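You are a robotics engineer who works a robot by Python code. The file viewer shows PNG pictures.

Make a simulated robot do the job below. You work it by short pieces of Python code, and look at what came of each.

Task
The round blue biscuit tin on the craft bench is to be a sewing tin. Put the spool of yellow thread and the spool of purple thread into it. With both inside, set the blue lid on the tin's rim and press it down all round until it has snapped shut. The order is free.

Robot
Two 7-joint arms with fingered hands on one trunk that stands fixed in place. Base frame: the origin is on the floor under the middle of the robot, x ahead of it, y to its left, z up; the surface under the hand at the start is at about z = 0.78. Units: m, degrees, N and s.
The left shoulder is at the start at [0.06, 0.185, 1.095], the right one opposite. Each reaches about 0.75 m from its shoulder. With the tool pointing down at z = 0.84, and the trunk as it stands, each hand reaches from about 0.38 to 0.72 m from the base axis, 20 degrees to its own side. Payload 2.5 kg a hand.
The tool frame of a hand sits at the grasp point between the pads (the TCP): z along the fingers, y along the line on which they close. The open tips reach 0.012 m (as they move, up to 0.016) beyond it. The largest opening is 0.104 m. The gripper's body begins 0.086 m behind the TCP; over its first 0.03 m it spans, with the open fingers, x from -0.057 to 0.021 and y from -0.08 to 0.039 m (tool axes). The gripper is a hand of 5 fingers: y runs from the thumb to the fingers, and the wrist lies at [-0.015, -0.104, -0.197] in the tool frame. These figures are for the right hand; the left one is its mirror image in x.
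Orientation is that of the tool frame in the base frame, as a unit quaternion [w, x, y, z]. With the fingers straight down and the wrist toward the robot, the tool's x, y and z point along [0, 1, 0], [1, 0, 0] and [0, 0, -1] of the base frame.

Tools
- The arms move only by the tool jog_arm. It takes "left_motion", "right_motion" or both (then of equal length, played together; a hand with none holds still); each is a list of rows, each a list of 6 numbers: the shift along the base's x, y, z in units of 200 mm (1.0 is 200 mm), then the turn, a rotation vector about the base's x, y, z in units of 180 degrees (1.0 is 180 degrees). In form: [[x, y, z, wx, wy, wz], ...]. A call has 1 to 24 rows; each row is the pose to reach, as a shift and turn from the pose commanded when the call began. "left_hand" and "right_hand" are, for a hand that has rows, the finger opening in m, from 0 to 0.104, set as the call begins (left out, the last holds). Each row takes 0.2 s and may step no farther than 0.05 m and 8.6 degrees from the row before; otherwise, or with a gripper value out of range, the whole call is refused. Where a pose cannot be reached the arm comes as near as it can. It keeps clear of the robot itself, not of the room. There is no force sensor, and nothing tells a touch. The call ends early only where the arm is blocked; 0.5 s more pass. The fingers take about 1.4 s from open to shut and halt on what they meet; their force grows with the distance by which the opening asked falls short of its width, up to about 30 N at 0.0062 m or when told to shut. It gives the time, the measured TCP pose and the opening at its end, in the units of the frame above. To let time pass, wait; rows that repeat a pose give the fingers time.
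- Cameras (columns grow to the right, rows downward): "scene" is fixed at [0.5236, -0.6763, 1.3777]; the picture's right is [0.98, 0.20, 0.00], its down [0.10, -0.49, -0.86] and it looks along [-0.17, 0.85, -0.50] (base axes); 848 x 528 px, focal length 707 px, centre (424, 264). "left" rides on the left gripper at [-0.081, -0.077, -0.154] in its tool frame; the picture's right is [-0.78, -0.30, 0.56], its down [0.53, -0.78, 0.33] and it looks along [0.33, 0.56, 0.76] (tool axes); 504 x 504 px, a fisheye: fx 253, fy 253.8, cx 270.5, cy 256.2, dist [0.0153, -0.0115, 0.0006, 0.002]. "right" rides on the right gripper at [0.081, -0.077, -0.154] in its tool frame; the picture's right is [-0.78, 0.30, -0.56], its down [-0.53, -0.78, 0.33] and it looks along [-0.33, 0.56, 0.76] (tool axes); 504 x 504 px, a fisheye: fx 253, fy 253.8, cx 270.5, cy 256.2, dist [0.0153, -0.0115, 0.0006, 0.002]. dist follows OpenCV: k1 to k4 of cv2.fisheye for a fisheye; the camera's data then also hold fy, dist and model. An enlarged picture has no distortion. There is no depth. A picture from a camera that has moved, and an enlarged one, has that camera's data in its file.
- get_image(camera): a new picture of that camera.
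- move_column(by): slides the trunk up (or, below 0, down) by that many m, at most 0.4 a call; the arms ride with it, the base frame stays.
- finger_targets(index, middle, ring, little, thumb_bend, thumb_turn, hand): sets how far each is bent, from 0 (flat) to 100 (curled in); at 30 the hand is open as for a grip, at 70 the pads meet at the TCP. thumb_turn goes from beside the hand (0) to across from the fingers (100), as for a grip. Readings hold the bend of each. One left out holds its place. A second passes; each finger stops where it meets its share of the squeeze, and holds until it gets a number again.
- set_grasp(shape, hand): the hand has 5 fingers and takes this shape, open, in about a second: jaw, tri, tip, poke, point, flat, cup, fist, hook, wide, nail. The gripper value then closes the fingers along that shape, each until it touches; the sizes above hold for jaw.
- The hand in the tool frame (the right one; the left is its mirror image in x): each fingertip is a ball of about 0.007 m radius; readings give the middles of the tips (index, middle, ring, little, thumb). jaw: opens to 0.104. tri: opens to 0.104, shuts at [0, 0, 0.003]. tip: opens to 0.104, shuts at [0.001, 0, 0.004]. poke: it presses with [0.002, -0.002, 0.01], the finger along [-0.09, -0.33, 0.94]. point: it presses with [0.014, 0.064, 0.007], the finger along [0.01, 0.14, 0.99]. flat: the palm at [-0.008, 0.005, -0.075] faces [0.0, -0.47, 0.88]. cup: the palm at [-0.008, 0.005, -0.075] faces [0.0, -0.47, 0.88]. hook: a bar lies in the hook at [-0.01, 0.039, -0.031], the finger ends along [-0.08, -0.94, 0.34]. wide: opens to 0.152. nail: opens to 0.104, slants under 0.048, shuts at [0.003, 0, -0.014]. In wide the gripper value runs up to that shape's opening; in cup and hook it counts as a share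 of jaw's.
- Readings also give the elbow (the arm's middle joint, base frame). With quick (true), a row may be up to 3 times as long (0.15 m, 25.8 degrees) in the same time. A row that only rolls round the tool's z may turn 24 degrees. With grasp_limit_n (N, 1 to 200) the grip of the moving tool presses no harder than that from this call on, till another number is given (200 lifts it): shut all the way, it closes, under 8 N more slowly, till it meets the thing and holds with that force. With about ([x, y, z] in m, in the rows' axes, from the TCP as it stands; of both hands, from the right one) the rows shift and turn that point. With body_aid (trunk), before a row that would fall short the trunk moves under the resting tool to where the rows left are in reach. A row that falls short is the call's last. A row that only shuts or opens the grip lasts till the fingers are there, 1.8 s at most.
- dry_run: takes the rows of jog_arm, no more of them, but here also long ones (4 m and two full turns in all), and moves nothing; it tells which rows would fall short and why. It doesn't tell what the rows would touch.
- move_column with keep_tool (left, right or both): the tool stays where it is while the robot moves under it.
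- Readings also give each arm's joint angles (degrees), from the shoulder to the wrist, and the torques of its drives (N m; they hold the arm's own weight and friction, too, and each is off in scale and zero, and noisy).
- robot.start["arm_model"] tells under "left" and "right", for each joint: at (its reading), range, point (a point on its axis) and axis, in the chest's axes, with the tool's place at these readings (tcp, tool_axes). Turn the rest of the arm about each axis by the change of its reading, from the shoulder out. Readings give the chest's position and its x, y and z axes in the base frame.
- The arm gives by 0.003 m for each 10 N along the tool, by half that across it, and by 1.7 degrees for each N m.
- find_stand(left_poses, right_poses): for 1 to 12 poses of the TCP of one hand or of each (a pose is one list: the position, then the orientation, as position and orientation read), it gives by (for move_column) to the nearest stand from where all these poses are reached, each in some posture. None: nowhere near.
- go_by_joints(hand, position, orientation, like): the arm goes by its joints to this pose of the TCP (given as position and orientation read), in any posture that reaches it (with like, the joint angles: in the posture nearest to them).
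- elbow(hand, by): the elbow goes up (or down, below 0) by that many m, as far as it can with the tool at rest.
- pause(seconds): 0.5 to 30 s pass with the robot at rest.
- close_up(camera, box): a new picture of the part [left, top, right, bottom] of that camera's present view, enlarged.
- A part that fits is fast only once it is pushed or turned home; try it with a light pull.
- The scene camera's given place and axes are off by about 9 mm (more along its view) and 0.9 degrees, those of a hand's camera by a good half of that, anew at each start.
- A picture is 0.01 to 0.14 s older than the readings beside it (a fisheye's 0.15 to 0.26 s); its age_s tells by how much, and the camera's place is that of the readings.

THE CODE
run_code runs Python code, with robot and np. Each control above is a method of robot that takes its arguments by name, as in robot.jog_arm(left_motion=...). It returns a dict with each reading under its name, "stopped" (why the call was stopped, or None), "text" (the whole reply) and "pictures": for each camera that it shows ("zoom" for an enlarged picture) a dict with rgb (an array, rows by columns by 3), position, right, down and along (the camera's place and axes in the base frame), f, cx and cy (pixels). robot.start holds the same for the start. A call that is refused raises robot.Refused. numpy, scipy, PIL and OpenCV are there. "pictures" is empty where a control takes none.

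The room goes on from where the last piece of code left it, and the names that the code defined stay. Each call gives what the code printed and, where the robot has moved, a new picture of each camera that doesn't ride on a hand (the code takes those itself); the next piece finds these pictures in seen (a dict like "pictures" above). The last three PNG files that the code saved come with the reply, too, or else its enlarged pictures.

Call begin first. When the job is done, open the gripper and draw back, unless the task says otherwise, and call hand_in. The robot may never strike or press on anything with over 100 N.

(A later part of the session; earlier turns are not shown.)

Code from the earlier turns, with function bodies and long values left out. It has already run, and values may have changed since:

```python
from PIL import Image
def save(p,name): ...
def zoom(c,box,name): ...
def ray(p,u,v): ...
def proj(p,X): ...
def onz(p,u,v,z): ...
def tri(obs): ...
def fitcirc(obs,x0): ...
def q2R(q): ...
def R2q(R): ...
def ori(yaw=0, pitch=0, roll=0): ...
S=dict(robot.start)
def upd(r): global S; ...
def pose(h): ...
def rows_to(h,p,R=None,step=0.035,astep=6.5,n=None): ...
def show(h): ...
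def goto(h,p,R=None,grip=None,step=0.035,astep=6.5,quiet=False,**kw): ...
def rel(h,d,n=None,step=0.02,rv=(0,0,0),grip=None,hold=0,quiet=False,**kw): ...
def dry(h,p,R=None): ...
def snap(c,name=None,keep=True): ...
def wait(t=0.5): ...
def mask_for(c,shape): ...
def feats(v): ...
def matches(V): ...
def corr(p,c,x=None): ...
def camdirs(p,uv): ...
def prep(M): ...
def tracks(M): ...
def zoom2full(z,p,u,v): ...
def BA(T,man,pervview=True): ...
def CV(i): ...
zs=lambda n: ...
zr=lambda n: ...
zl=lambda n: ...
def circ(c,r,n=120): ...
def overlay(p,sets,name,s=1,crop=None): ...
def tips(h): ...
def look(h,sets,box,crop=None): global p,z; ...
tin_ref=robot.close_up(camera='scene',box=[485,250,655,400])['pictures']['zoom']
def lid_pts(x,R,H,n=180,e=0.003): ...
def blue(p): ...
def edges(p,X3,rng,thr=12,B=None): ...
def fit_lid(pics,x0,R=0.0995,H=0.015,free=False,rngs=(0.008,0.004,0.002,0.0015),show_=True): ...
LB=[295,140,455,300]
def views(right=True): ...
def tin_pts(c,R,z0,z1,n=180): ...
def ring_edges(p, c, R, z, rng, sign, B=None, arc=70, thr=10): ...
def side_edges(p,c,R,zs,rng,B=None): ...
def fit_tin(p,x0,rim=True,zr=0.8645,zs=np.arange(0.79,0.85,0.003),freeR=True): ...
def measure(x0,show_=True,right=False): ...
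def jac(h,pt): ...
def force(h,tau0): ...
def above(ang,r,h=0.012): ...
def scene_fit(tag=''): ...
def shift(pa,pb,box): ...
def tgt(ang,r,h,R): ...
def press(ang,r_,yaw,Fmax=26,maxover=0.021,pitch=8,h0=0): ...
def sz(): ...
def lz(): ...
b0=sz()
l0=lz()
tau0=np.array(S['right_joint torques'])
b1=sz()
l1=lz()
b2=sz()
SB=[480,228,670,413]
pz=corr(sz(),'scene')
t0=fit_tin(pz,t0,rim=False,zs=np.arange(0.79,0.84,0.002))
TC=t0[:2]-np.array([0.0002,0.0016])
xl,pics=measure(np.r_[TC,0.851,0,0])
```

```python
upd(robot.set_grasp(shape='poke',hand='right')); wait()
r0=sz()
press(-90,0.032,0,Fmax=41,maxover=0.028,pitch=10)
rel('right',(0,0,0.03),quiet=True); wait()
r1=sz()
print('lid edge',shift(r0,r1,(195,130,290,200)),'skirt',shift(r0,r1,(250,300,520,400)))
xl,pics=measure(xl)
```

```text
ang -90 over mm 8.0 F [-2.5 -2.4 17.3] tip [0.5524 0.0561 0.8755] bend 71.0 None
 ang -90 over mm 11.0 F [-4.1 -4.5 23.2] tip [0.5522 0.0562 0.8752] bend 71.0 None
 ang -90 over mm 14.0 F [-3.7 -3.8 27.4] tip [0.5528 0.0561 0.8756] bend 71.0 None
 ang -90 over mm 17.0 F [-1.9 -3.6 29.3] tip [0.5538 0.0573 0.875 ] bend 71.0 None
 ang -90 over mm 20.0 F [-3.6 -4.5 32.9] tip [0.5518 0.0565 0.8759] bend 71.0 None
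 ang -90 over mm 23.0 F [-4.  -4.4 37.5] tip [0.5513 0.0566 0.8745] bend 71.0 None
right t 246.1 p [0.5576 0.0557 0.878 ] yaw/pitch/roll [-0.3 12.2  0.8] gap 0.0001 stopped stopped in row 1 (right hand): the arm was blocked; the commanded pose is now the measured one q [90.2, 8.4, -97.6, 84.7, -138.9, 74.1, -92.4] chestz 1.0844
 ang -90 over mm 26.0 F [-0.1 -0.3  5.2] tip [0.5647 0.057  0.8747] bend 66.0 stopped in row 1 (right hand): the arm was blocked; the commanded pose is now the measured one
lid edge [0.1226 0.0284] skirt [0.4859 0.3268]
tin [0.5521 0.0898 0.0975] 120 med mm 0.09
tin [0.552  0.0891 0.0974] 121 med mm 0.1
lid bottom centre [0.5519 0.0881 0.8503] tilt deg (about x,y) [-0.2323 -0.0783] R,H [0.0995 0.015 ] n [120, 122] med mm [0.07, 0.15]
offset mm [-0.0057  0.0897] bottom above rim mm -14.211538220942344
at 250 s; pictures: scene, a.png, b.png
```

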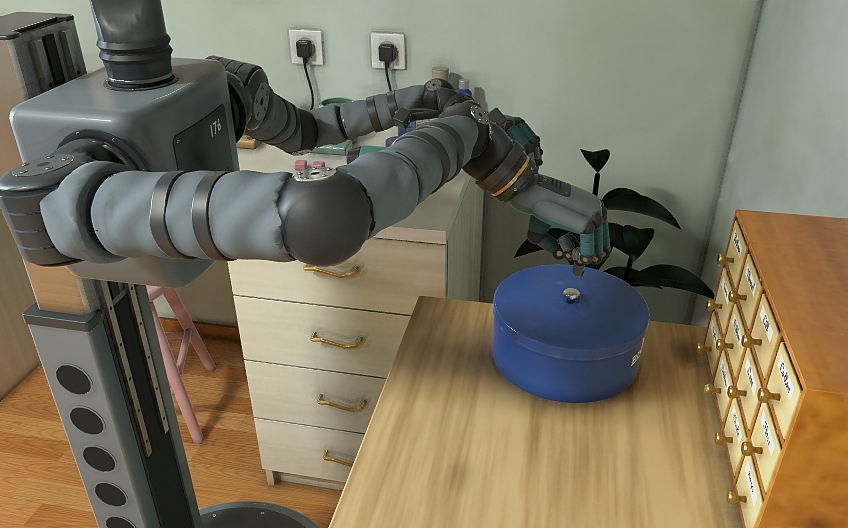

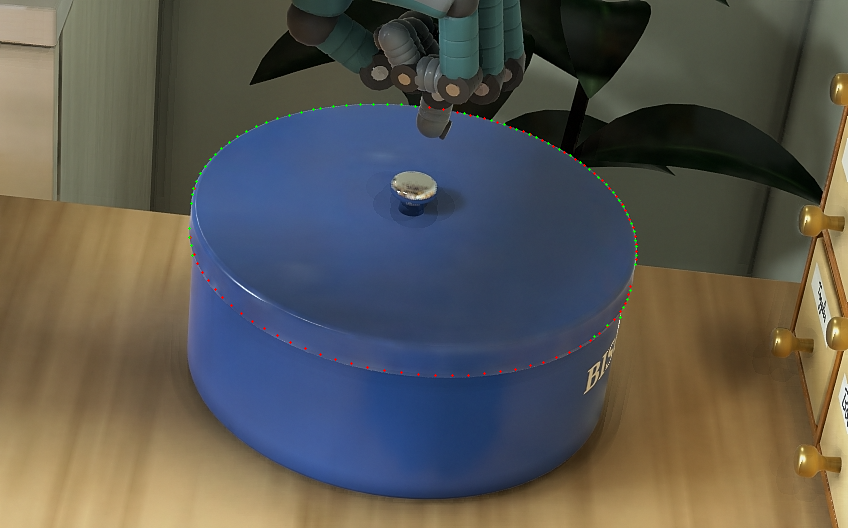

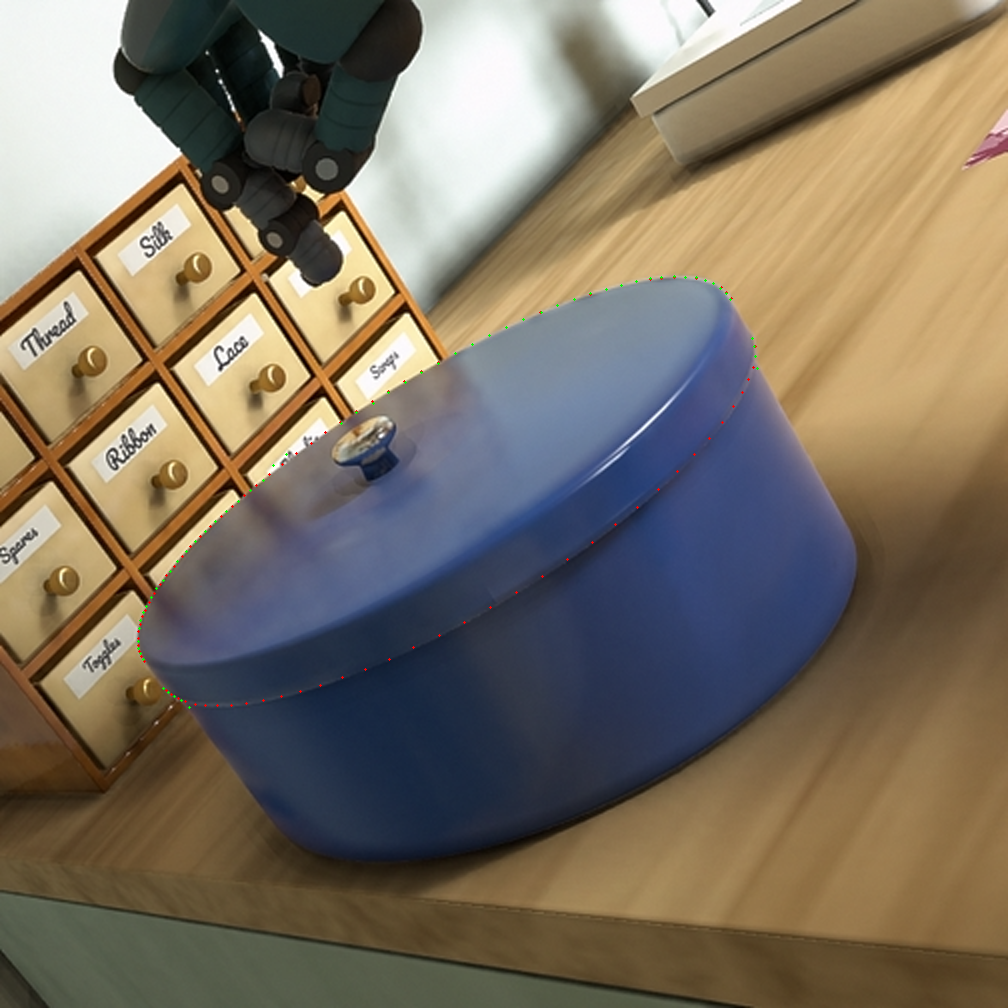

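```python
upd(robot.set_grasp(shape='poke',hand='right')); wait(); print(S['right_bend'])
plan2=[(-90,0.087,0),(-45,0.087,10),(0,0.086,15),(45,0.086,20),(90,0.086,20),(135,0.087,15),(180,0.087,10),(-135,0.088,0)]
for a in plan2[:4]: press(*a,Fmax=33,maxover=0.0225,pitch=7)
xl,pics=measure(xl)
```

```text
[71.0, 93.0, 95.0, 96.0, 100.0, 100.0]
 ang -90 over mm 8.0 F [-1.5 -2.2 12.5] tip [0.5532 0.0021 0.8739] bend 71.0 None
 ang -90 over mm 11.0 F [-1.1 -2.  16.2] tip [0.5529 0.0025 0.8728] bend 71.0 None
 ang -90 over mm 14.0 F [-2.2 -2.9 20.8] tip [0.5531 0.0024 0.8728] bend 71.0 None
 ang -90 over mm 17.0 F [-3.8 -4.8 26.1] tip [0.5531 0.0025 0.8726] bend 71.0 None
 ang -90 over mm 20.0 F [-1.6 -3.  28. ] tip [0.5544 0.0011 0.8734] bend 72.0 None
 ang -90 over mm 23.0 F [-7.  -5.9 34.2] tip [0.5539 0.0012 0.873 ] bend 71.0 None
 ang -45 over mm 8.0 F [-1.5 -1.5 10.1] tip [0.6168 0.0266 0.8721] bend 71.0 None
 ang -45 over mm 11.0 F [-3.  -3.5 14.1] tip [0.6152 0.0296 0.8728] bend 71.0 None
 ang -45 over mm 14.0 F [-2.7 -2.8 18.7] tip [0.6155 0.0296 0.8728] bend 71.0 None
 ang -45 over mm 17.0 F [-5.7 -3.9 23. ] tip [0.6152 0.0297 0.8727] bend 71.0 None
 ang -45 over mm 20.0 F [-2.1 -1.5 26.5] tip [0.615  0.0295 0.8738] bend 72.0 None
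 ang -45 over mm 23.0 F [-3.9 -3.1 32.5] tip [0.6153 0.0296 0.8739] bend 72.0 None
 ang 0 over mm 8.0 F [ 0.5 -1.  10.8] tip [0.6377 0.0882 0.874 ] bend 71.0 None
 ang 0 over mm 11.0 F [-0.5 -2.6 15.8] tip [0.637  0.0877 0.8726] bend 71.0 None
 ang 0 over mm 14.0 F [ 0.9 -1.2 19.6] tip [0.6365 0.0879 0.8737] bend 71.0 None
 ang 0 over mm 17.0 F [-1.4 -2.5 25. ] tip [0.6375 0.0881 0.873 ] bend 71.0 None
 ang 0 over mm 20.0 F [-2.8 -3.7 28.3] tip [0.6373 0.0867 0.8737] bend 71.0 None
 ang 0 over mm 23.0 F [-1.1 -3.7 31.6] tip [0.6388 0.0893 0.8735] bend 72.0 None
 ang 45 over mm 8.0 F [-1.1 -0.4 11. ] tip [0.6108 0.1503 0.8722] bend 71.0 None
 ang 45 over mm 11.0 F [ 0.1  0.1 14.8] tip [0.6112 0.1495 0.8717] bend 71.0 None
 ang 45 over mm 14.0 F [-1.9 -2.6 20.2] tip [0.6121 0.1489 0.8727] bend 71.0 None
 ang 45 over mm 17.0 F [-2.5 -2.7 24.2] tip [0.61   0.1505 0.8736] bend 71.0 None
 ang 45 over mm 20.0 F [ 1.  -0.6 28.3] tip [0.6121 0.1508 0.8735] bend 72.0 None
 ang 45 over mm 23.0 F [-0.4 -1.1 32. ] tip [0.6106 0.1509 0.8727] bend 72.0 None
tin [0.5557 0.0911 0.0974] 120 med mm 0.1
tin [0.5558 0.0902 0.0975] 121 med mm 0.12
lid bottom centre [0.5518 0.0881 0.8503] tilt deg (about x,y) [-0.2104 -0.1049] R,H [0.0995 0.015 ] n [127, 116] med mm [0.09, 0.14]
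offset mm [-0.0576  0.0977] bottom above rim mm -14.24437750765184
at 295 s; pictures: scene, a.png, b.png
```

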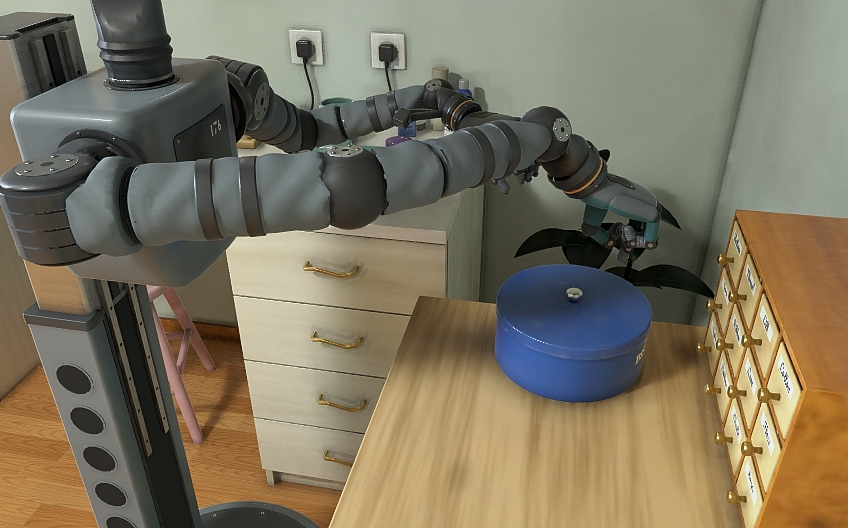

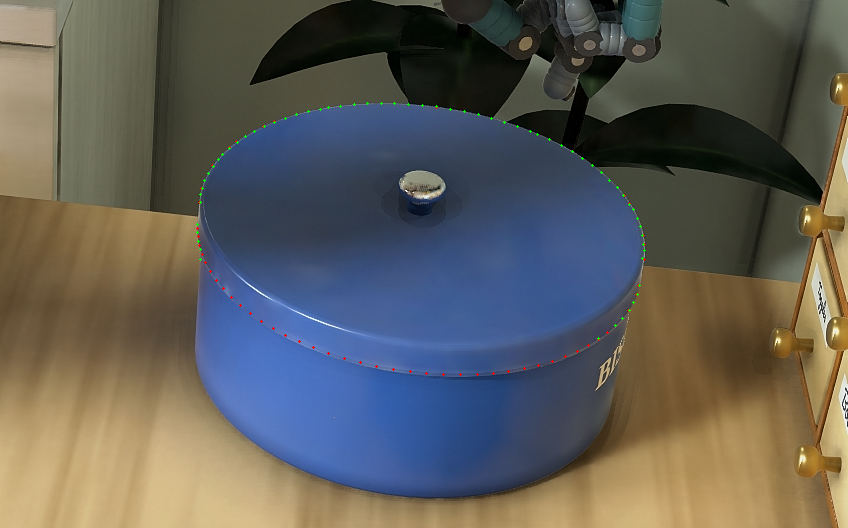

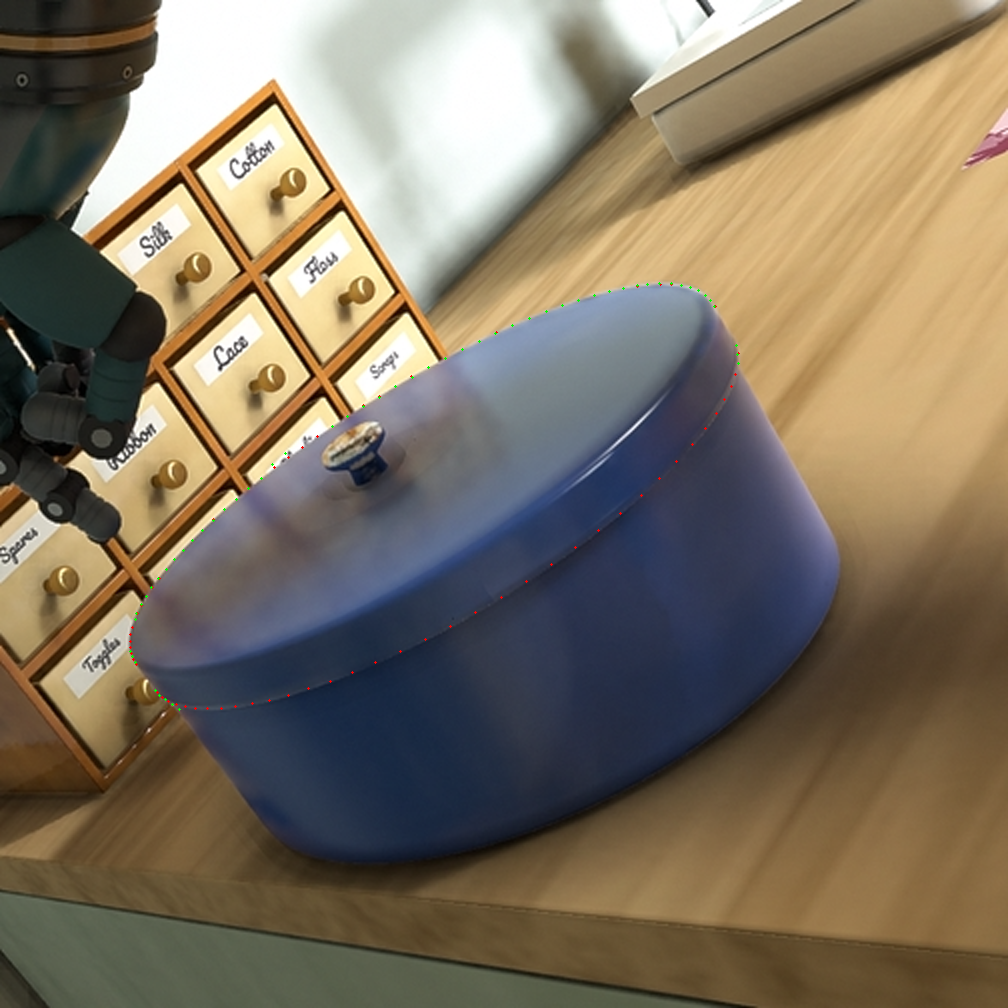

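```python
def updTC():
    global t0,TC
    t0=fit_tin(corr(sz(),'scene'),t0,rim=False,zs=np.arange(0.79,0.84,0.002))
    TC=t0[:2]-np.array([0.0002,0.0016])
t0=np.array([0.5557,0.0911,0.0974])
for a in plan2[4:]:
    updTC(); press(*a,Fmax=33,maxover=0.0225,pitch=7)
rel('right',(0,0,0.03),quiet=True); wait(); updTC()
xl,pics=measure(np.r_[TC,0.8505,0,0])
```

```text
tin [0.5557 0.0911 0.0975] 121 med mm 0.1
 ang 90 over mm 8.0 F [ 1.   0.3 11.7] tip [0.5549 0.1752 0.8751] bend 72.0 None
 ang 90 over mm 11.0 F [ 0.5 -0.5 16.5] tip [0.5545 0.1763 0.872 ] bend 72.0 None
 ang 90 over mm 14.0 F [-0.5 -1.1 20.8] tip [0.5545 0.1766 0.872 ] bend 72.0 None
 ang 90 over mm 17.0 F [ 0.7 -0.5 24.7] tip [0.5546 0.1755 0.873 ] bend 73.0 None
 ang 90 over mm 20.0 F [ 3.5  1.5 25.5] tip [0.5527 0.1757 0.8722] bend 74.0 None
 ang 90 over mm 23.0 F [ 3.2 -0.4 29.7] tip [0.5466 0.1732 0.8718] bend 75.0 None
tin [0.5522 0.0869 0.0975] 121 med mm 0.1
 ang 135 over mm 8.0 F [ 1.5  0.8 13.5] tip [0.4893 0.1471 0.8727] bend 71.0 None
 ang 135 over mm 11.0 F [ 0.1 -2.2 18.5] tip [0.4895 0.1473 0.8725] bend 71.0 None
 ang 135 over mm 14.0 F [-0.6 -1.5 22.5] tip [0.4897 0.1475 0.8728] bend 71.0 None
 ang 135 over mm 17.0 F [ 0.4 -2.8 28.7] tip [0.4896 0.1476 0.8723] bend 71.0 None
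 ang 135 over mm 20.0 F [-1.1 -4.4 33.8] tip [0.4889 0.1481 0.8726] bend 71.0 None
tin [0.5515 0.0857 0.0975] 120 med mm 0.11
 ang 180 over mm 8.0 F [ 1.1 -1.4 15.9] tip [0.464  0.0868 0.8737] bend 72.0 None
 ang 180 over mm 11.0 F [ 0.7 -3.1 21.3] tip [0.4635 0.0866 0.8727] bend 72.0 None
 ang 180 over mm 14.0 F [-1.  -4.8 24.6] tip [0.4639 0.0861 0.8722] bend 72.0 None
 ang 180 over mm 17.0 F [-3.  -5.1 29.5] tip [0.4644 0.0863 0.8726] bend 72.0 None
 ang 180 over mm 20.0 F [-0.7 -4.  33.4] tip [0.4648 0.0869 0.8741] bend 72.0 None
tin [0.5515 0.0859 0.0975] 120 med mm 0.1
 ang -135 over mm 8.0 F [-2.8 -4.8 16.4] tip [0.4901 0.0226 0.8756] bend 72.0 None
 ang -135 over mm 11.0 F [-3.8 -5.2 18.9] tip [0.4898 0.0229 0.8732] bend 71.0 None
 ang -135 over mm 14.0 F [-4.1 -4.8 22.9] tip [0.4897 0.023  0.8733] bend 71.0 None
 ang -135 over mm 17.0 F [-2.7 -4.1 27.2] tip [0.4897 0.023  0.8735] bend 71.0 None
 ang -135 over mm 20.0 F [-7.7 -7.6 33.5] tip [0.4878 0.0245 0.8731] bend 71.0 None
tin [0.5517 0.0861 0.0975] 120 med mm 0.1
tin [0.5517 0.0861 0.0975] 120 med mm 0.1
tin [0.5518 0.0852 0.0975] 121 med mm 0.12
lid bottom centre [0.5515 0.0846 0.8503] tilt deg (about x,y) [-0.2205 -0.0929] R,H [0.0995 0.015 ] n [114, 123] med mm [0.08, 0.15]
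offset mm [-0.0194  0.0852] bottom above rim mm -14.189119625601098
at 339 s; pictures: scene, a.png, b.png
```

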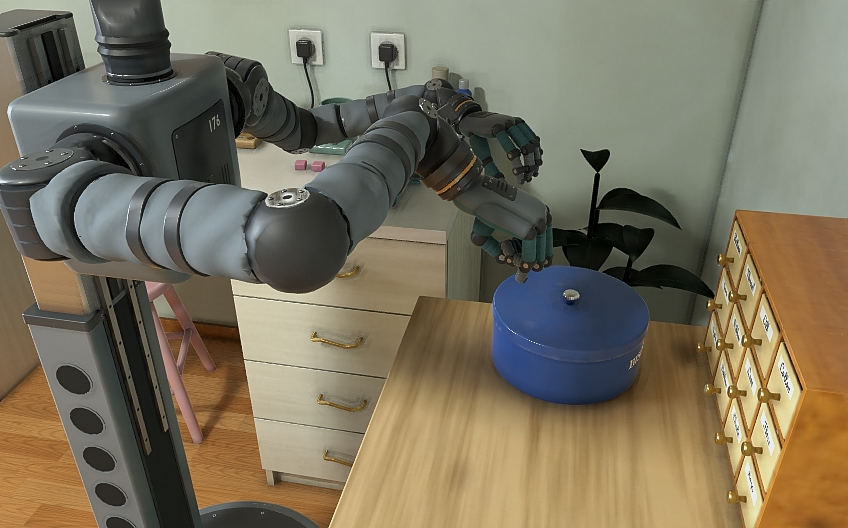

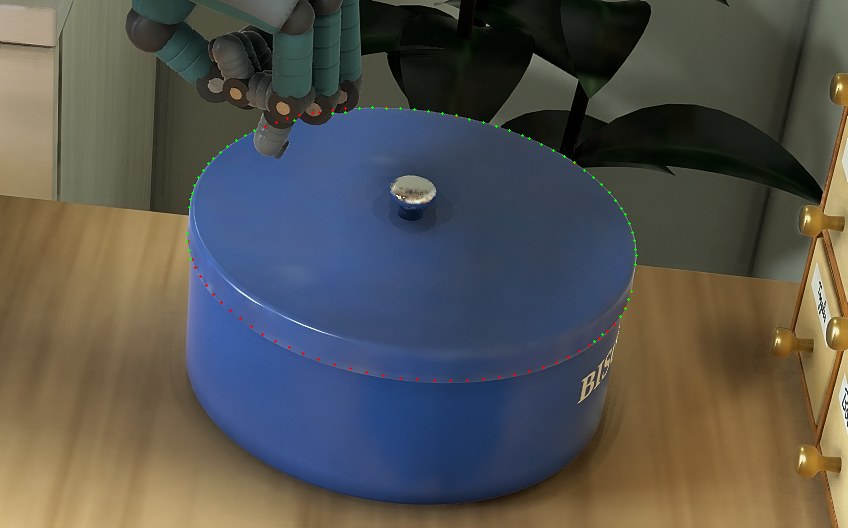

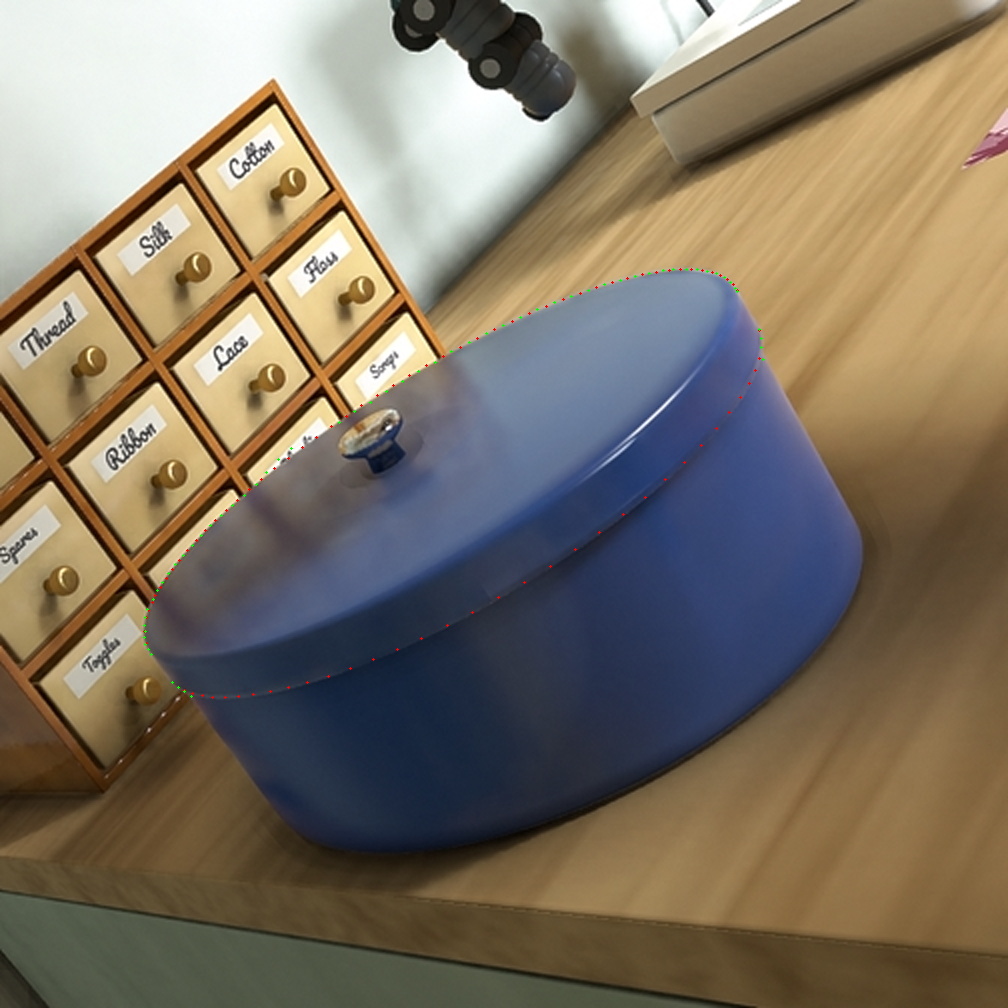

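```python
def grab_knob():
    goto('right',(TC[0]-0.0005,TC[1]+0.0008,0.935),ori(0),step=0.02,quiet=True)
    upd(robot.set_grasp(shape='tri',hand='right'))
    rel('right',(0,0,0),n=1,grip=0.044,quiet=True)
    goto('right',(TC[0]-0.0005,TC[1]+0.0008,0.895),ori(0),step=0.012,quiet=True); wait()
    goto('right',(TC[0]-0.0005,TC[1]+0.0008,0.8802),ori(0),step=0.004,quiet=True); wait(); show('right')
    rel('right',(0,0,0),n=1,grip=0.0,grasp_limit_n=14,quiet=True); wait(1.0); show('right'); print(S['right_bend'])
def pull(d=0.006):
    global b0,b1,tau0
    b0=sz();l0=lz();tau0=np.array(S['right_joint torques'])
    rel('right',(0,0,d),n=6); wait(1.0); show('right'); print('F',force('right',tau0))
    b1=sz();l1=lz()
    print('tin foot shift px',shift(b0,b1,(330,475,560,520)),'lettering',shift(b0,b1,(570,350,612,410)),'lid edge',shift(b0,b1,(200,115,320,185)))
    Image.fromarray(np.vstack([b0['rgb'][80:,150:700],b1['rgb'][80:,150:700]])).save('a.png')
    Image.fromarray(np.hstack([l0['rgb'],l1['rgb']])).save('b.png')
grab_knob(); pull()
```

```text
right t 347.1 p [0.5506 0.0852 0.881 ] yaw/pitch/roll [ 0.2 -0.   0. ] gap 0.0441 stopped None q [89.1, -0.6, -91.3, 67.9, -125.8, 75.8, -106.6] chestz 1.0908
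right t 349.4 p [0.5503 0.0867 0.8808] yaw/pitch/roll [0.2 0.1 0.1] gap 0.0128 stopped None q [89.0, -0.5, -91.4, 68.1, -126.0, 75.7, -106.3] chestz 1.0908
[66.0, 67.0, 100.0, 100.0, 64.0, 100.0]
right t 350.9 p [0.5499 0.0847 0.8868] yaw/pitch/roll [ 0.2  0.2 -0. ] gap 0.0125 stopped None q [88.7, -0.3, -89.3, 68.4, -126.6, 77.2, -107.4] chestz 1.091
right t 351.9 p [0.5496 0.0849 0.8867] yaw/pitch/roll [ 0.2  0.2 -0. ] gap 0.0125 stopped None q [88.8, -0.3, -89.4, 68.5, -126.6, 77.3, -107.3] chestz 1.091
F [ 0.5467  1.3905 -1.6534]
tin foot shift px [0.0545 1.2513] lettering [-0.5068  1.4484] lid edge [-4.7655 -6.2012]
at 352 s; pictures: scene, a.png, b.png
```

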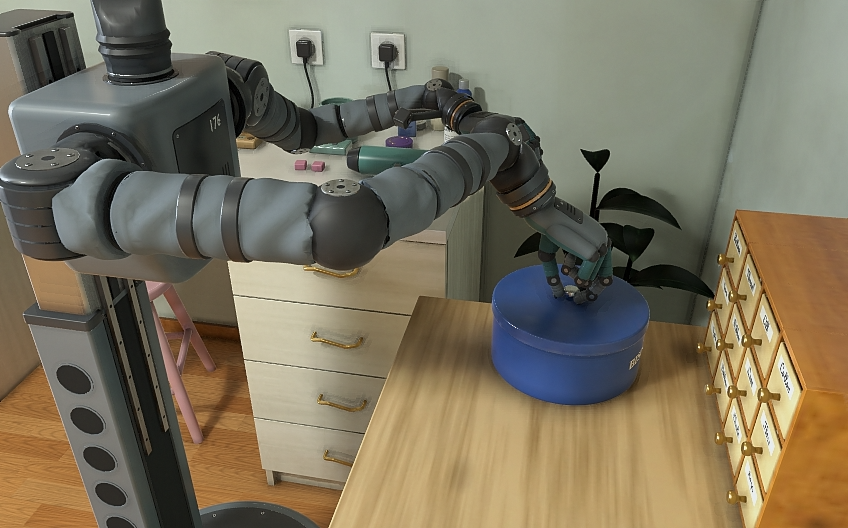

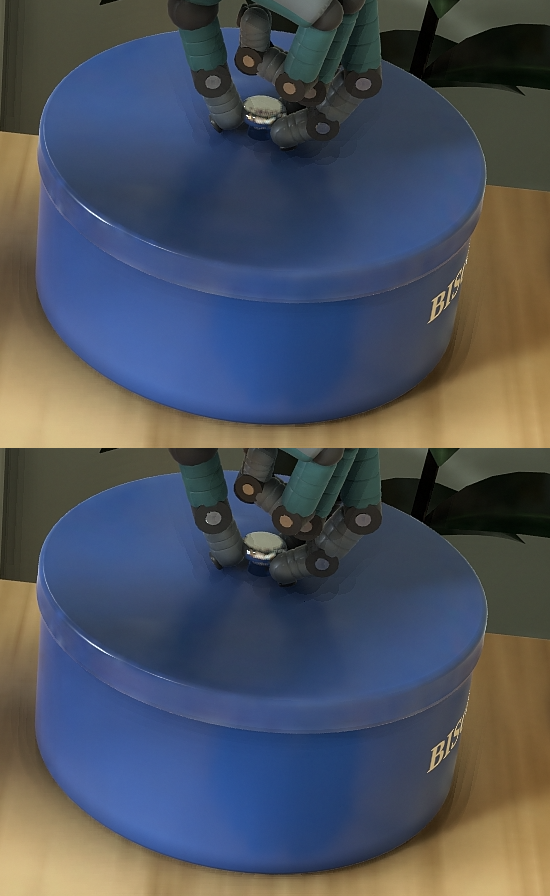

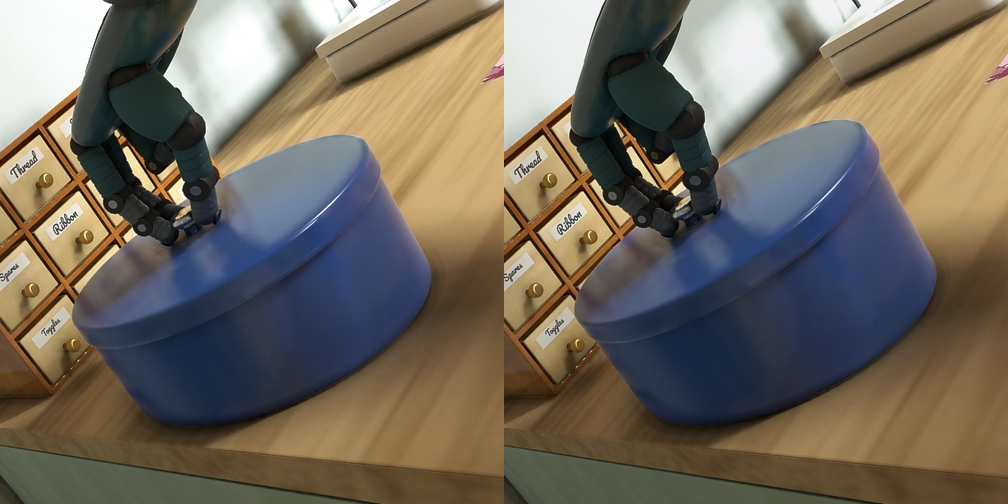

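```python
def force2(h,tau0,loc=(0,0,0.01)):
    p_,R_=pose(h);J=jac(h,p_+R_.apply(loc))
    return np.linalg.lstsq(J,tau0-np.array(S[h+'_joint torques']),rcond=None)[0]
rel('right',(0,0.0005,-0.006),n=6); wait(0.5)
tau0=np.array(S['right_joint torques']); r0=sz(); d=0
for i in range(10):
    r=rel('right',(0,0,-0.003),n=2,quiet=True); d+=0.003
    F=force2('right',tau0)
    print(round(d*1000),'F',F.round(1),pose('right')[0],S['right_bend'],tips('right')[[0,1,4],2],r['stopped'])
    if F[2]>37 or r['stopped'] or np.hypot(F[0],F[1])>11: break
wait(1.0); r1=sz(); show('right')
print('lid edge',shift(r0,r1,(195,130,290,200)),'skirt',shift(r0,r1,(250,300,520,400)))
save(r1,'a.png');save(lz(),'b.png')
```

```text
right t 353.7 p [0.5497 0.0858 0.882 ] yaw/pitch/roll [ 0.2  0.2 -0. ] gap 0.0125 stopped None q [88.2, -0.5, -89.8, 68.0, -127.0, 76.6, -107.2] chestz 1.091
3 F [-4.6 -2.8  8. ] [0.5497 0.0843 0.8802] [66.0, 67.0, 100.0, 100.0, 64.0, 100.0] [0.8767 0.8771 0.8789] None
6 F [-5.8 -3.3 11.9] [0.5499 0.0843 0.8802] [66.0, 67.0, 100.0, 100.0, 64.0, 100.0] [0.8767 0.8773 0.8775] None
9 F [-6.3 -4.9 16.9] [0.55   0.084  0.8801] [67.0, 67.0, 100.0, 100.0, 64.0, 100.0] [0.8766 0.8762 0.8771] None
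12 F [-6.3 -6.2 23.9] [0.55   0.084  0.8801] [67.0, 67.0, 100.0, 100.0, 64.0, 100.0] [0.8766 0.8762 0.8769] None
15 F [-6.8 -7.7 27.6] [0.5499 0.0841 0.8801] [67.0, 67.0, 100.0, 100.0, 64.0, 100.0] [0.8766 0.8762 0.8769] None
18 F [-7.1 -7.2 33. ] [0.5499 0.0842 0.88  ] [67.0, 67.0, 100.0, 100.0, 64.0, 100.0] [0.8766 0.8761 0.8777] None
21 F [-8.1 -7.6 36.5] [0.5498 0.0842 0.88  ] [66.0, 67.0, 100.0, 100.0, 64.0, 100.0] [0.8766 0.8761 0.8777] None
right t 359.4 p [0.5499 0.0842 0.88  ] yaw/pitch/roll [-0.2  0.3  0.8] gap 0.0121 stopped None q [87.6, -0.9, -89.8, 66.5, -127.3, 75.3, -107.4] chestz 1.0914
lid edge [0.1424 0.6252] skirt [-1.8127  1.8345]
at 359 s; pictures: scene, a.png, b.png
```

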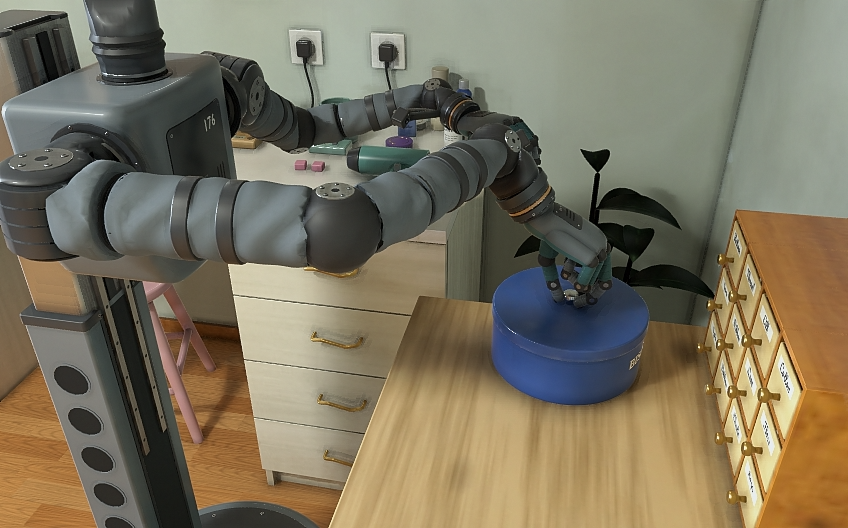

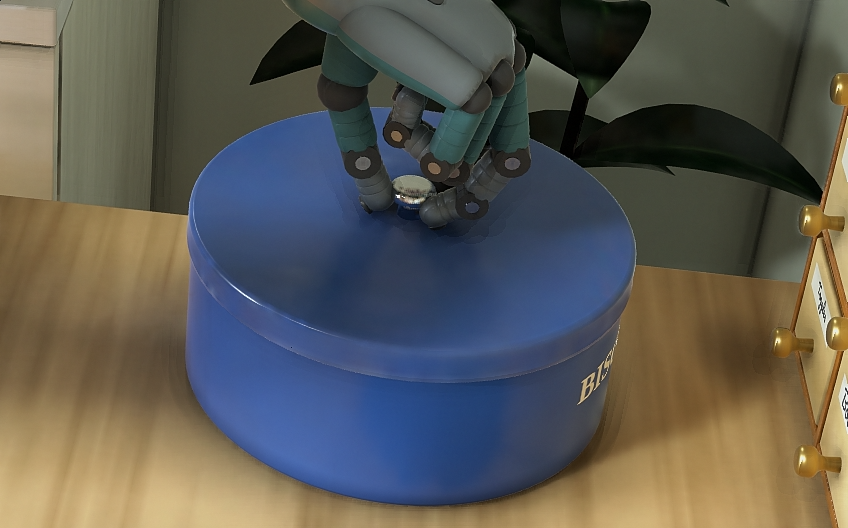

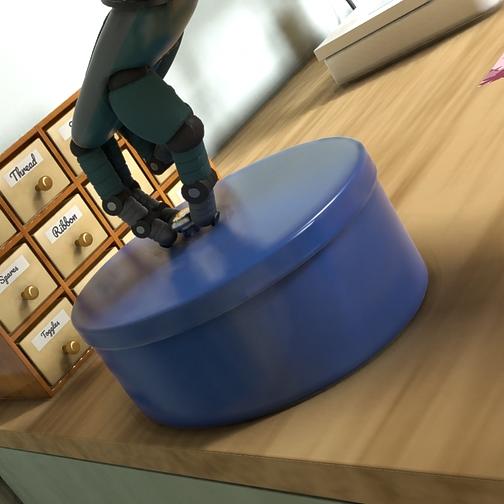

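```python
dl=np.zeros(3);stopped=False
for i in range(2):
    st=np.array([-0.001,-0.001,-0.002])
    r=rel('right',st,n=2,quiet=True); d+=0.002; dl+=st*[1,1,0]
    F=force2('right',tau0)
    print(round(d*1000),'F',F.round(1),pose('right')[0],S['right_bend'],r['stopped'])
    if r['stopped']: stopped=True;break
if not stopped:
    wait(1.0); rel('right',np.array([0,0,d-0.002])-dl,n=8)
wait(0.5); show('right'); print(force2('right',tau0))
pull(0.006)
```

```text
23 F [-4.9 -5.  38. ] [0.5497 0.0842 0.88  ] [66.0, 67.0, 100.0, 100.0, 64.0, 100.0] None
25 F [-2.9 -3.2 39.9] [0.5493 0.084  0.88  ] [66.0, 66.0, 100.0, 100.0, 64.0, 100.0] None
right t 363.2 p [0.5499 0.0843 0.8801] yaw/pitch/roll [-0.2 -0.2  0.3] gap 0.0125 stopped None q [88.2, -0.7, -89.9, 67.3, -126.5, 76.2, -107.3] chestz 1.0917
right t 363.7 p [0.5498 0.0844 0.8801] yaw/pitch/roll [ 0.  -0.2  0.3] gap 0.0124 stopped None q [88.2, -0.7, -90.0, 67.5, -126.6, 76.2, -107.2] chestz 1.0919
[-2.8133 -1.7851  4.2018]
right t 365.4 p [0.5508 0.0859 0.8849] yaw/pitch/roll [ 0.  -0.   0.3] gap 0.0121 stopped None q [88.7, -0.4, -89.8, 68.1, -126.4, 76.6, -107.1] chestz 1.0914
right t 366.4 p [0.5507 0.0857 0.8848] yaw/pitch/roll [ 0.  -0.   0.3] gap 0.0121 stopped None q [88.7, -0.4, -89.8, 68.1, -126.4, 76.6, -107.0] chestz 1.0914
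F [ 0.9131  0.4366 -2.5664]
tin foot shift px [ 0.4145 -0.4132] lettering [ 0.9205 -0.5774] lid edge [ 0.1972 -3.4378]
at 366 s; pictures: scene, a.png, b.png
```

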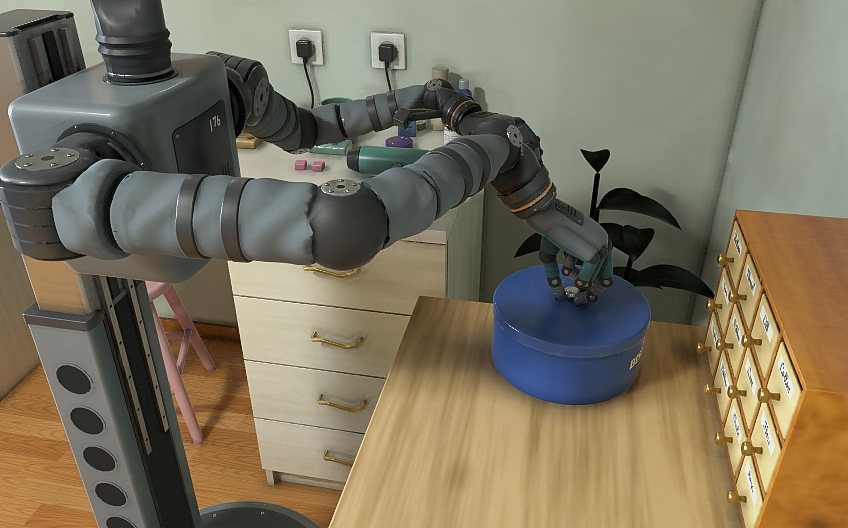

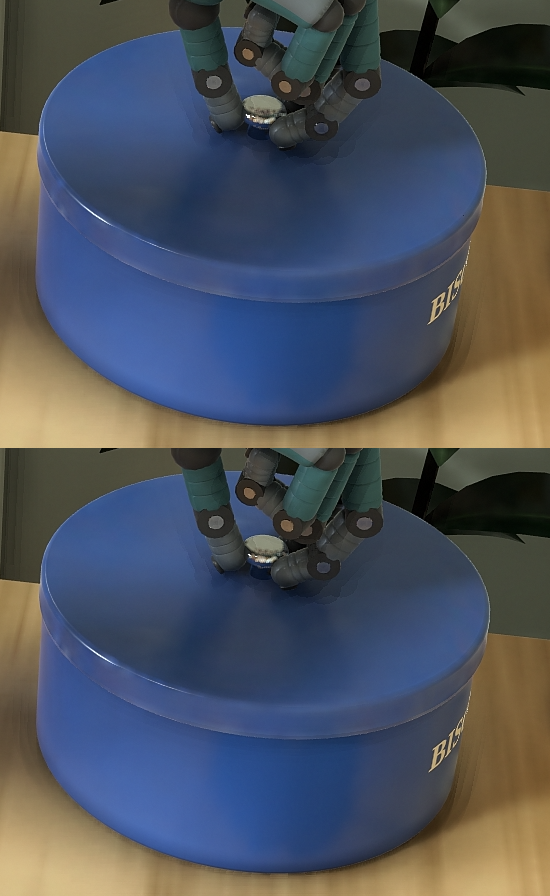

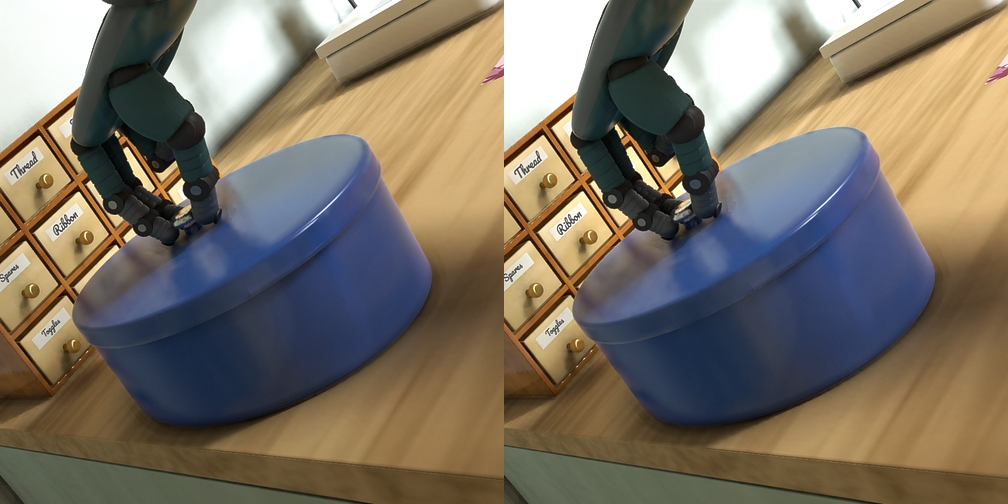

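```python
for nm,(pa,pb) in dict(load_vs_unload=(r1,b0),unload_vs_pull=(b0,b1)).items():
    print(nm,'left edge',shift(pa,pb,(190,120,320,230)),'right edge',shift(pa,pb,(545,140,645,260)),'foot',shift(pa,pb,(180,360,600,520)),'letters',shift(pa,pb,(570,355,612,410)))
zz=robot.close_up(camera='left',box=[405,165,445,225])['pictures']['zoom'];save(zz,'a.png')
Image.fromarray(tin_ref['rgb']).save('b.png')
zz=robot.close_up(camera='scene',box=[520,330,661,418])['pictures']['zoom'];save(zz,'c.png')
```

```text
load_vs_unload left edge [ 0.1453 -0.1976] right edge [ 0.2583 -0.0743] foot [ 0.1877 -0.1847] letters [ 0.1983 -0.1875]
unload_vs_pull left edge [ 1.9955 -5.2008] right edge [11.8374 -0.7266] foot [ 0.8786 -0.4478] letters [ 0.932 -0.575]
at 366 s; pictures: a.png, b.png, c.png
```

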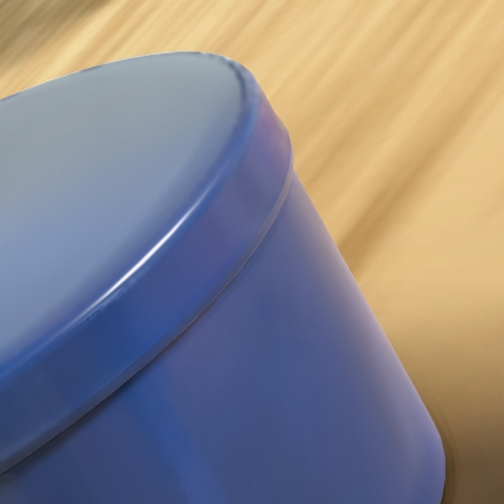

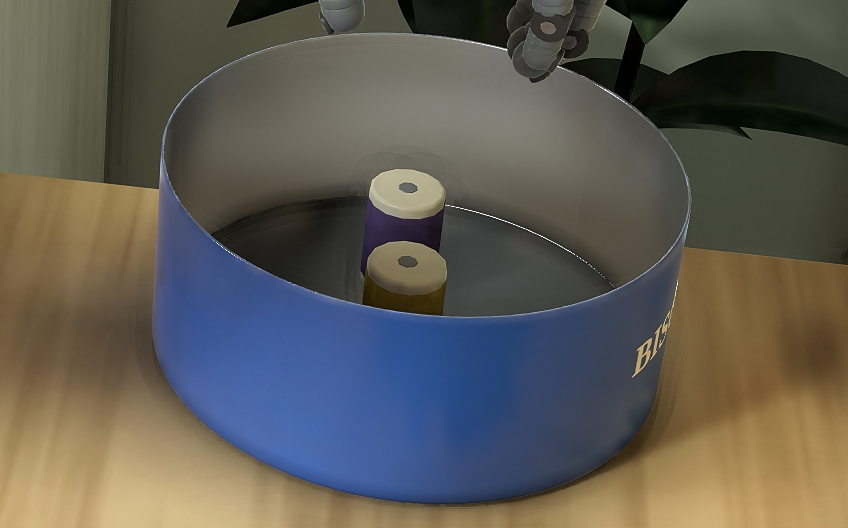

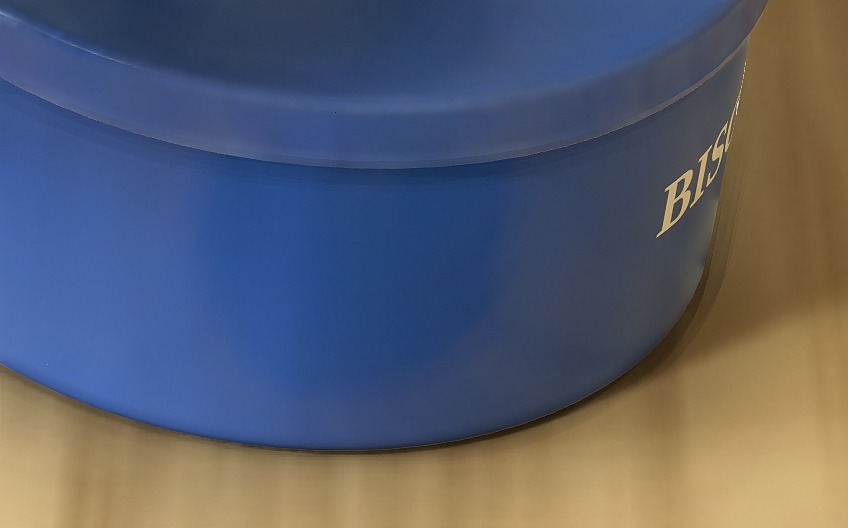

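```python
def xs(pz):
    # x of the lid's and the tin's left and right outline, in px (rows fixed)
    B=blue(pz);out=[]
    for rows,c0,c1,sg in [((225,255),175,205,1),((245,275),620,650,-1),((310,350),172,205,1),((385,410),590,625,-1)]:
        v=[]
        for y in range(*rows):
            b=B[y,c0:c1];g=np.diff(b)*sg;j=np.argmax(g);lo=max(j-2,0);w=np.clip(g[lo:j+3],0,None);v.append(c0+(w*np.arange(lo,lo+len(w))).sum()/w.sum())
        out.append(np.mean(v))
    return np.array(out)
def relx(tag):
    a=xs(sz());print(tag,a.round(2),'lid-tin mm',round(((a[0]+a[1])-(a[2]+a[3]))/2/2.3,2),'tcp',pose('right')[0]);return a
print('b0',xs(b0).round(2), ((xs(b0)@[1,1,-1,-1])/4.6).round(2))
rel('right',(0,0,-0.0042),n=4,quiet=True); wait(0.5); relx('seated')
for dx in (0.002,0.0015,-0.003,-0.002,-0.002,0.0035):
    rel('right',(dx,0,0),n=3,quiet=True); wait(0.5); relx('dx %.4f'%dx)
save(sz(),'a.png')
```

```text
b0 [186.86 634.28 185.82 602.6 ] 7.11
seated [187.16 634.33 186.49 600.86] lid-tin mm 7.42 tcp [0.5492 0.0862 0.8807]
dx 0.0020 [191.99 639.47 188.76 602.11] lid-tin mm 8.82 tcp [0.5512 0.0868 0.8826]
dx 0.0015 [194.96 642.9  191.84 604.23] lid-tin mm 9.08 tcp [0.5541 0.0853 0.8809]
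dx -0.0030 [191.05 638.49 191.27 604.44] lid-tin mm 7.36 tcp [0.5513 0.0861 0.8819]
dx -0.0020 [186.9  634.07 187.2  601.37] lid-tin mm 7.04 tcp [0.5496 0.0861 0.8816]
dx -0.0020 [180.35 626.81 180.86 598.83] lid-tin mm 5.97 tcp [0.5465 0.0852 0.8814]
dx 0.0035 [183.81 630.51 180.86 598.8 ] lid-tin mm 7.54 tcp [0.5489 0.0856 0.8815]
at 376 s; pictures: scene, a.png
```

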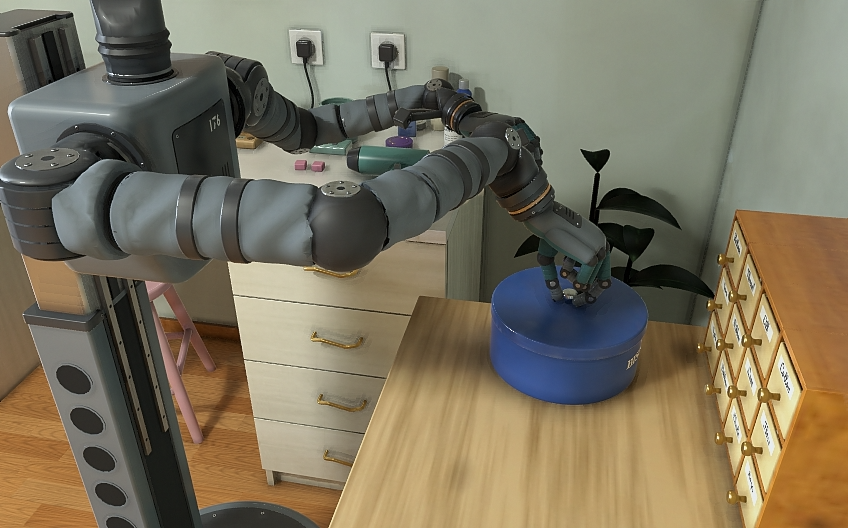

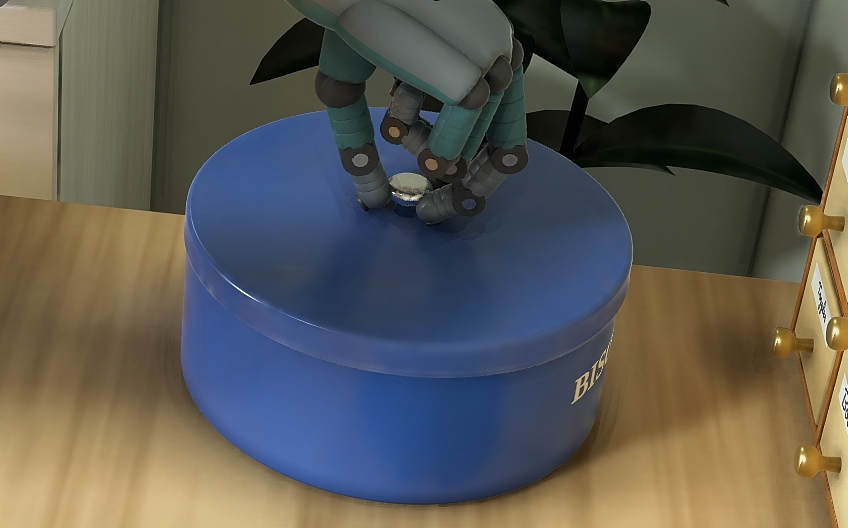

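```python
rel('right',(0,0,0.001),n=1,quiet=True); wait(0.5)
tau0=np.array(S['right_joint torques']); d=0; stopped=False; dl=np.zeros(3)
for i in range(16):
    st=np.array([0,0,-0.003 if d<0.023 else -0.002])
    if i>2:
        st[:2]=np.clip(F[:2]*0.00012,-0.0007,0.0007)
    r=rel('right',st,n=2,quiet=True); d-=st[2]; dl+=st*[1,1,0]
    F=force2('right',tau0)
    print(round(d*1000),'F',F.round(1),pose('right')[0],S['right_bend'],r['stopped'], round((xs(sz())@[1,1,-1,-1])/4.6,2))
    if r['stopped']: stopped=True
    if F[2]>51 or r['stopped'] or np.hypot(F[0],F[1])>13 or d>0.033: break
wait(1.0); show('right'); print(S['right_joint torques'],tau0)
r1=sz(); save(r1,'a.png')
```

```text
3 F [-0.3  0.1  3.7] [0.549  0.0863 0.8815] [67.0, 67.0, 100.0, 100.0, 64.0, 100.0] None 7.59
6 F [0.4 0.  9.2] [0.549  0.0864 0.8812] [67.0, 67.0, 100.0, 100.0, 64.0, 100.0] None 7.63
9 F [-2.8 -2.6 14.2] [0.5495 0.0865 0.8811] [67.0, 67.0, 100.0, 100.0, 64.0, 100.0] None 7.62
12 F [-4.3 -2.  19.7] [0.5498 0.085  0.8809] [68.0, 67.0, 100.0, 100.0, 63.0, 100.0] None 7.61
15 F [-4.8 -3.6 25.6] [0.5498 0.0851 0.8808] [68.0, 67.0, 100.0, 100.0, 63.0, 100.0] None 7.6
18 F [-2.  -1.4 29.3] [0.5497 0.085  0.8809] [68.0, 67.0, 100.0, 100.0, 63.0, 100.0] None 7.51
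21 F [-3.5 -4.1 34.9] [0.5496 0.085  0.8809] [67.0, 67.0, 100.0, 100.0, 63.0, 100.0] None 7.63
24 F [-3.  -2.2 38.7] [0.5495 0.085  0.8809] [67.0, 67.0, 100.0, 100.0, 63.0, 100.0] None 7.62
26 F [-1.2 -0.1 40.8] [0.5493 0.0849 0.8809] [67.0, 67.0, 100.0, 100.0, 63.0, 100.0] None 7.51
right t 384.1 p [0.5518 0.0873 0.8807] yaw/pitch/roll [0.3 0.5 1.3] gap 0.0122 stopped stopped in row 2 (right hand): the arm was blocked; the commanded pose is now the measured one q [88.3, 0.0, -90.5, 68.4, -126.9, 74.8, -106.3] chestz 1.0908
28 F [1.1 1.1 6. ] [0.5518 0.0873 0.8807] [67.0, 67.0, 100.0, 100.0, 64.0, 100.0] stopped in row 2 (right hand): the arm was blocked; the commanded pose is now the measured one 8.87
right t 385.1 p [0.5515 0.0872 0.8808] yaw/pitch/roll [0.3 0.7 1.2] gap 0.0121 stopped None q [88.2, 0.2, -90.7, 68.8, -127.2, 74.8, -105.9] chestz 1.0928
[10.91, 1.03, 3.19, 0.12, -0.56, 0.14, 0.11] [13.79  0.89  4.82  0.04 -1.16 -0.44  0.16]
at 385 s; pictures: scene, a.png
```

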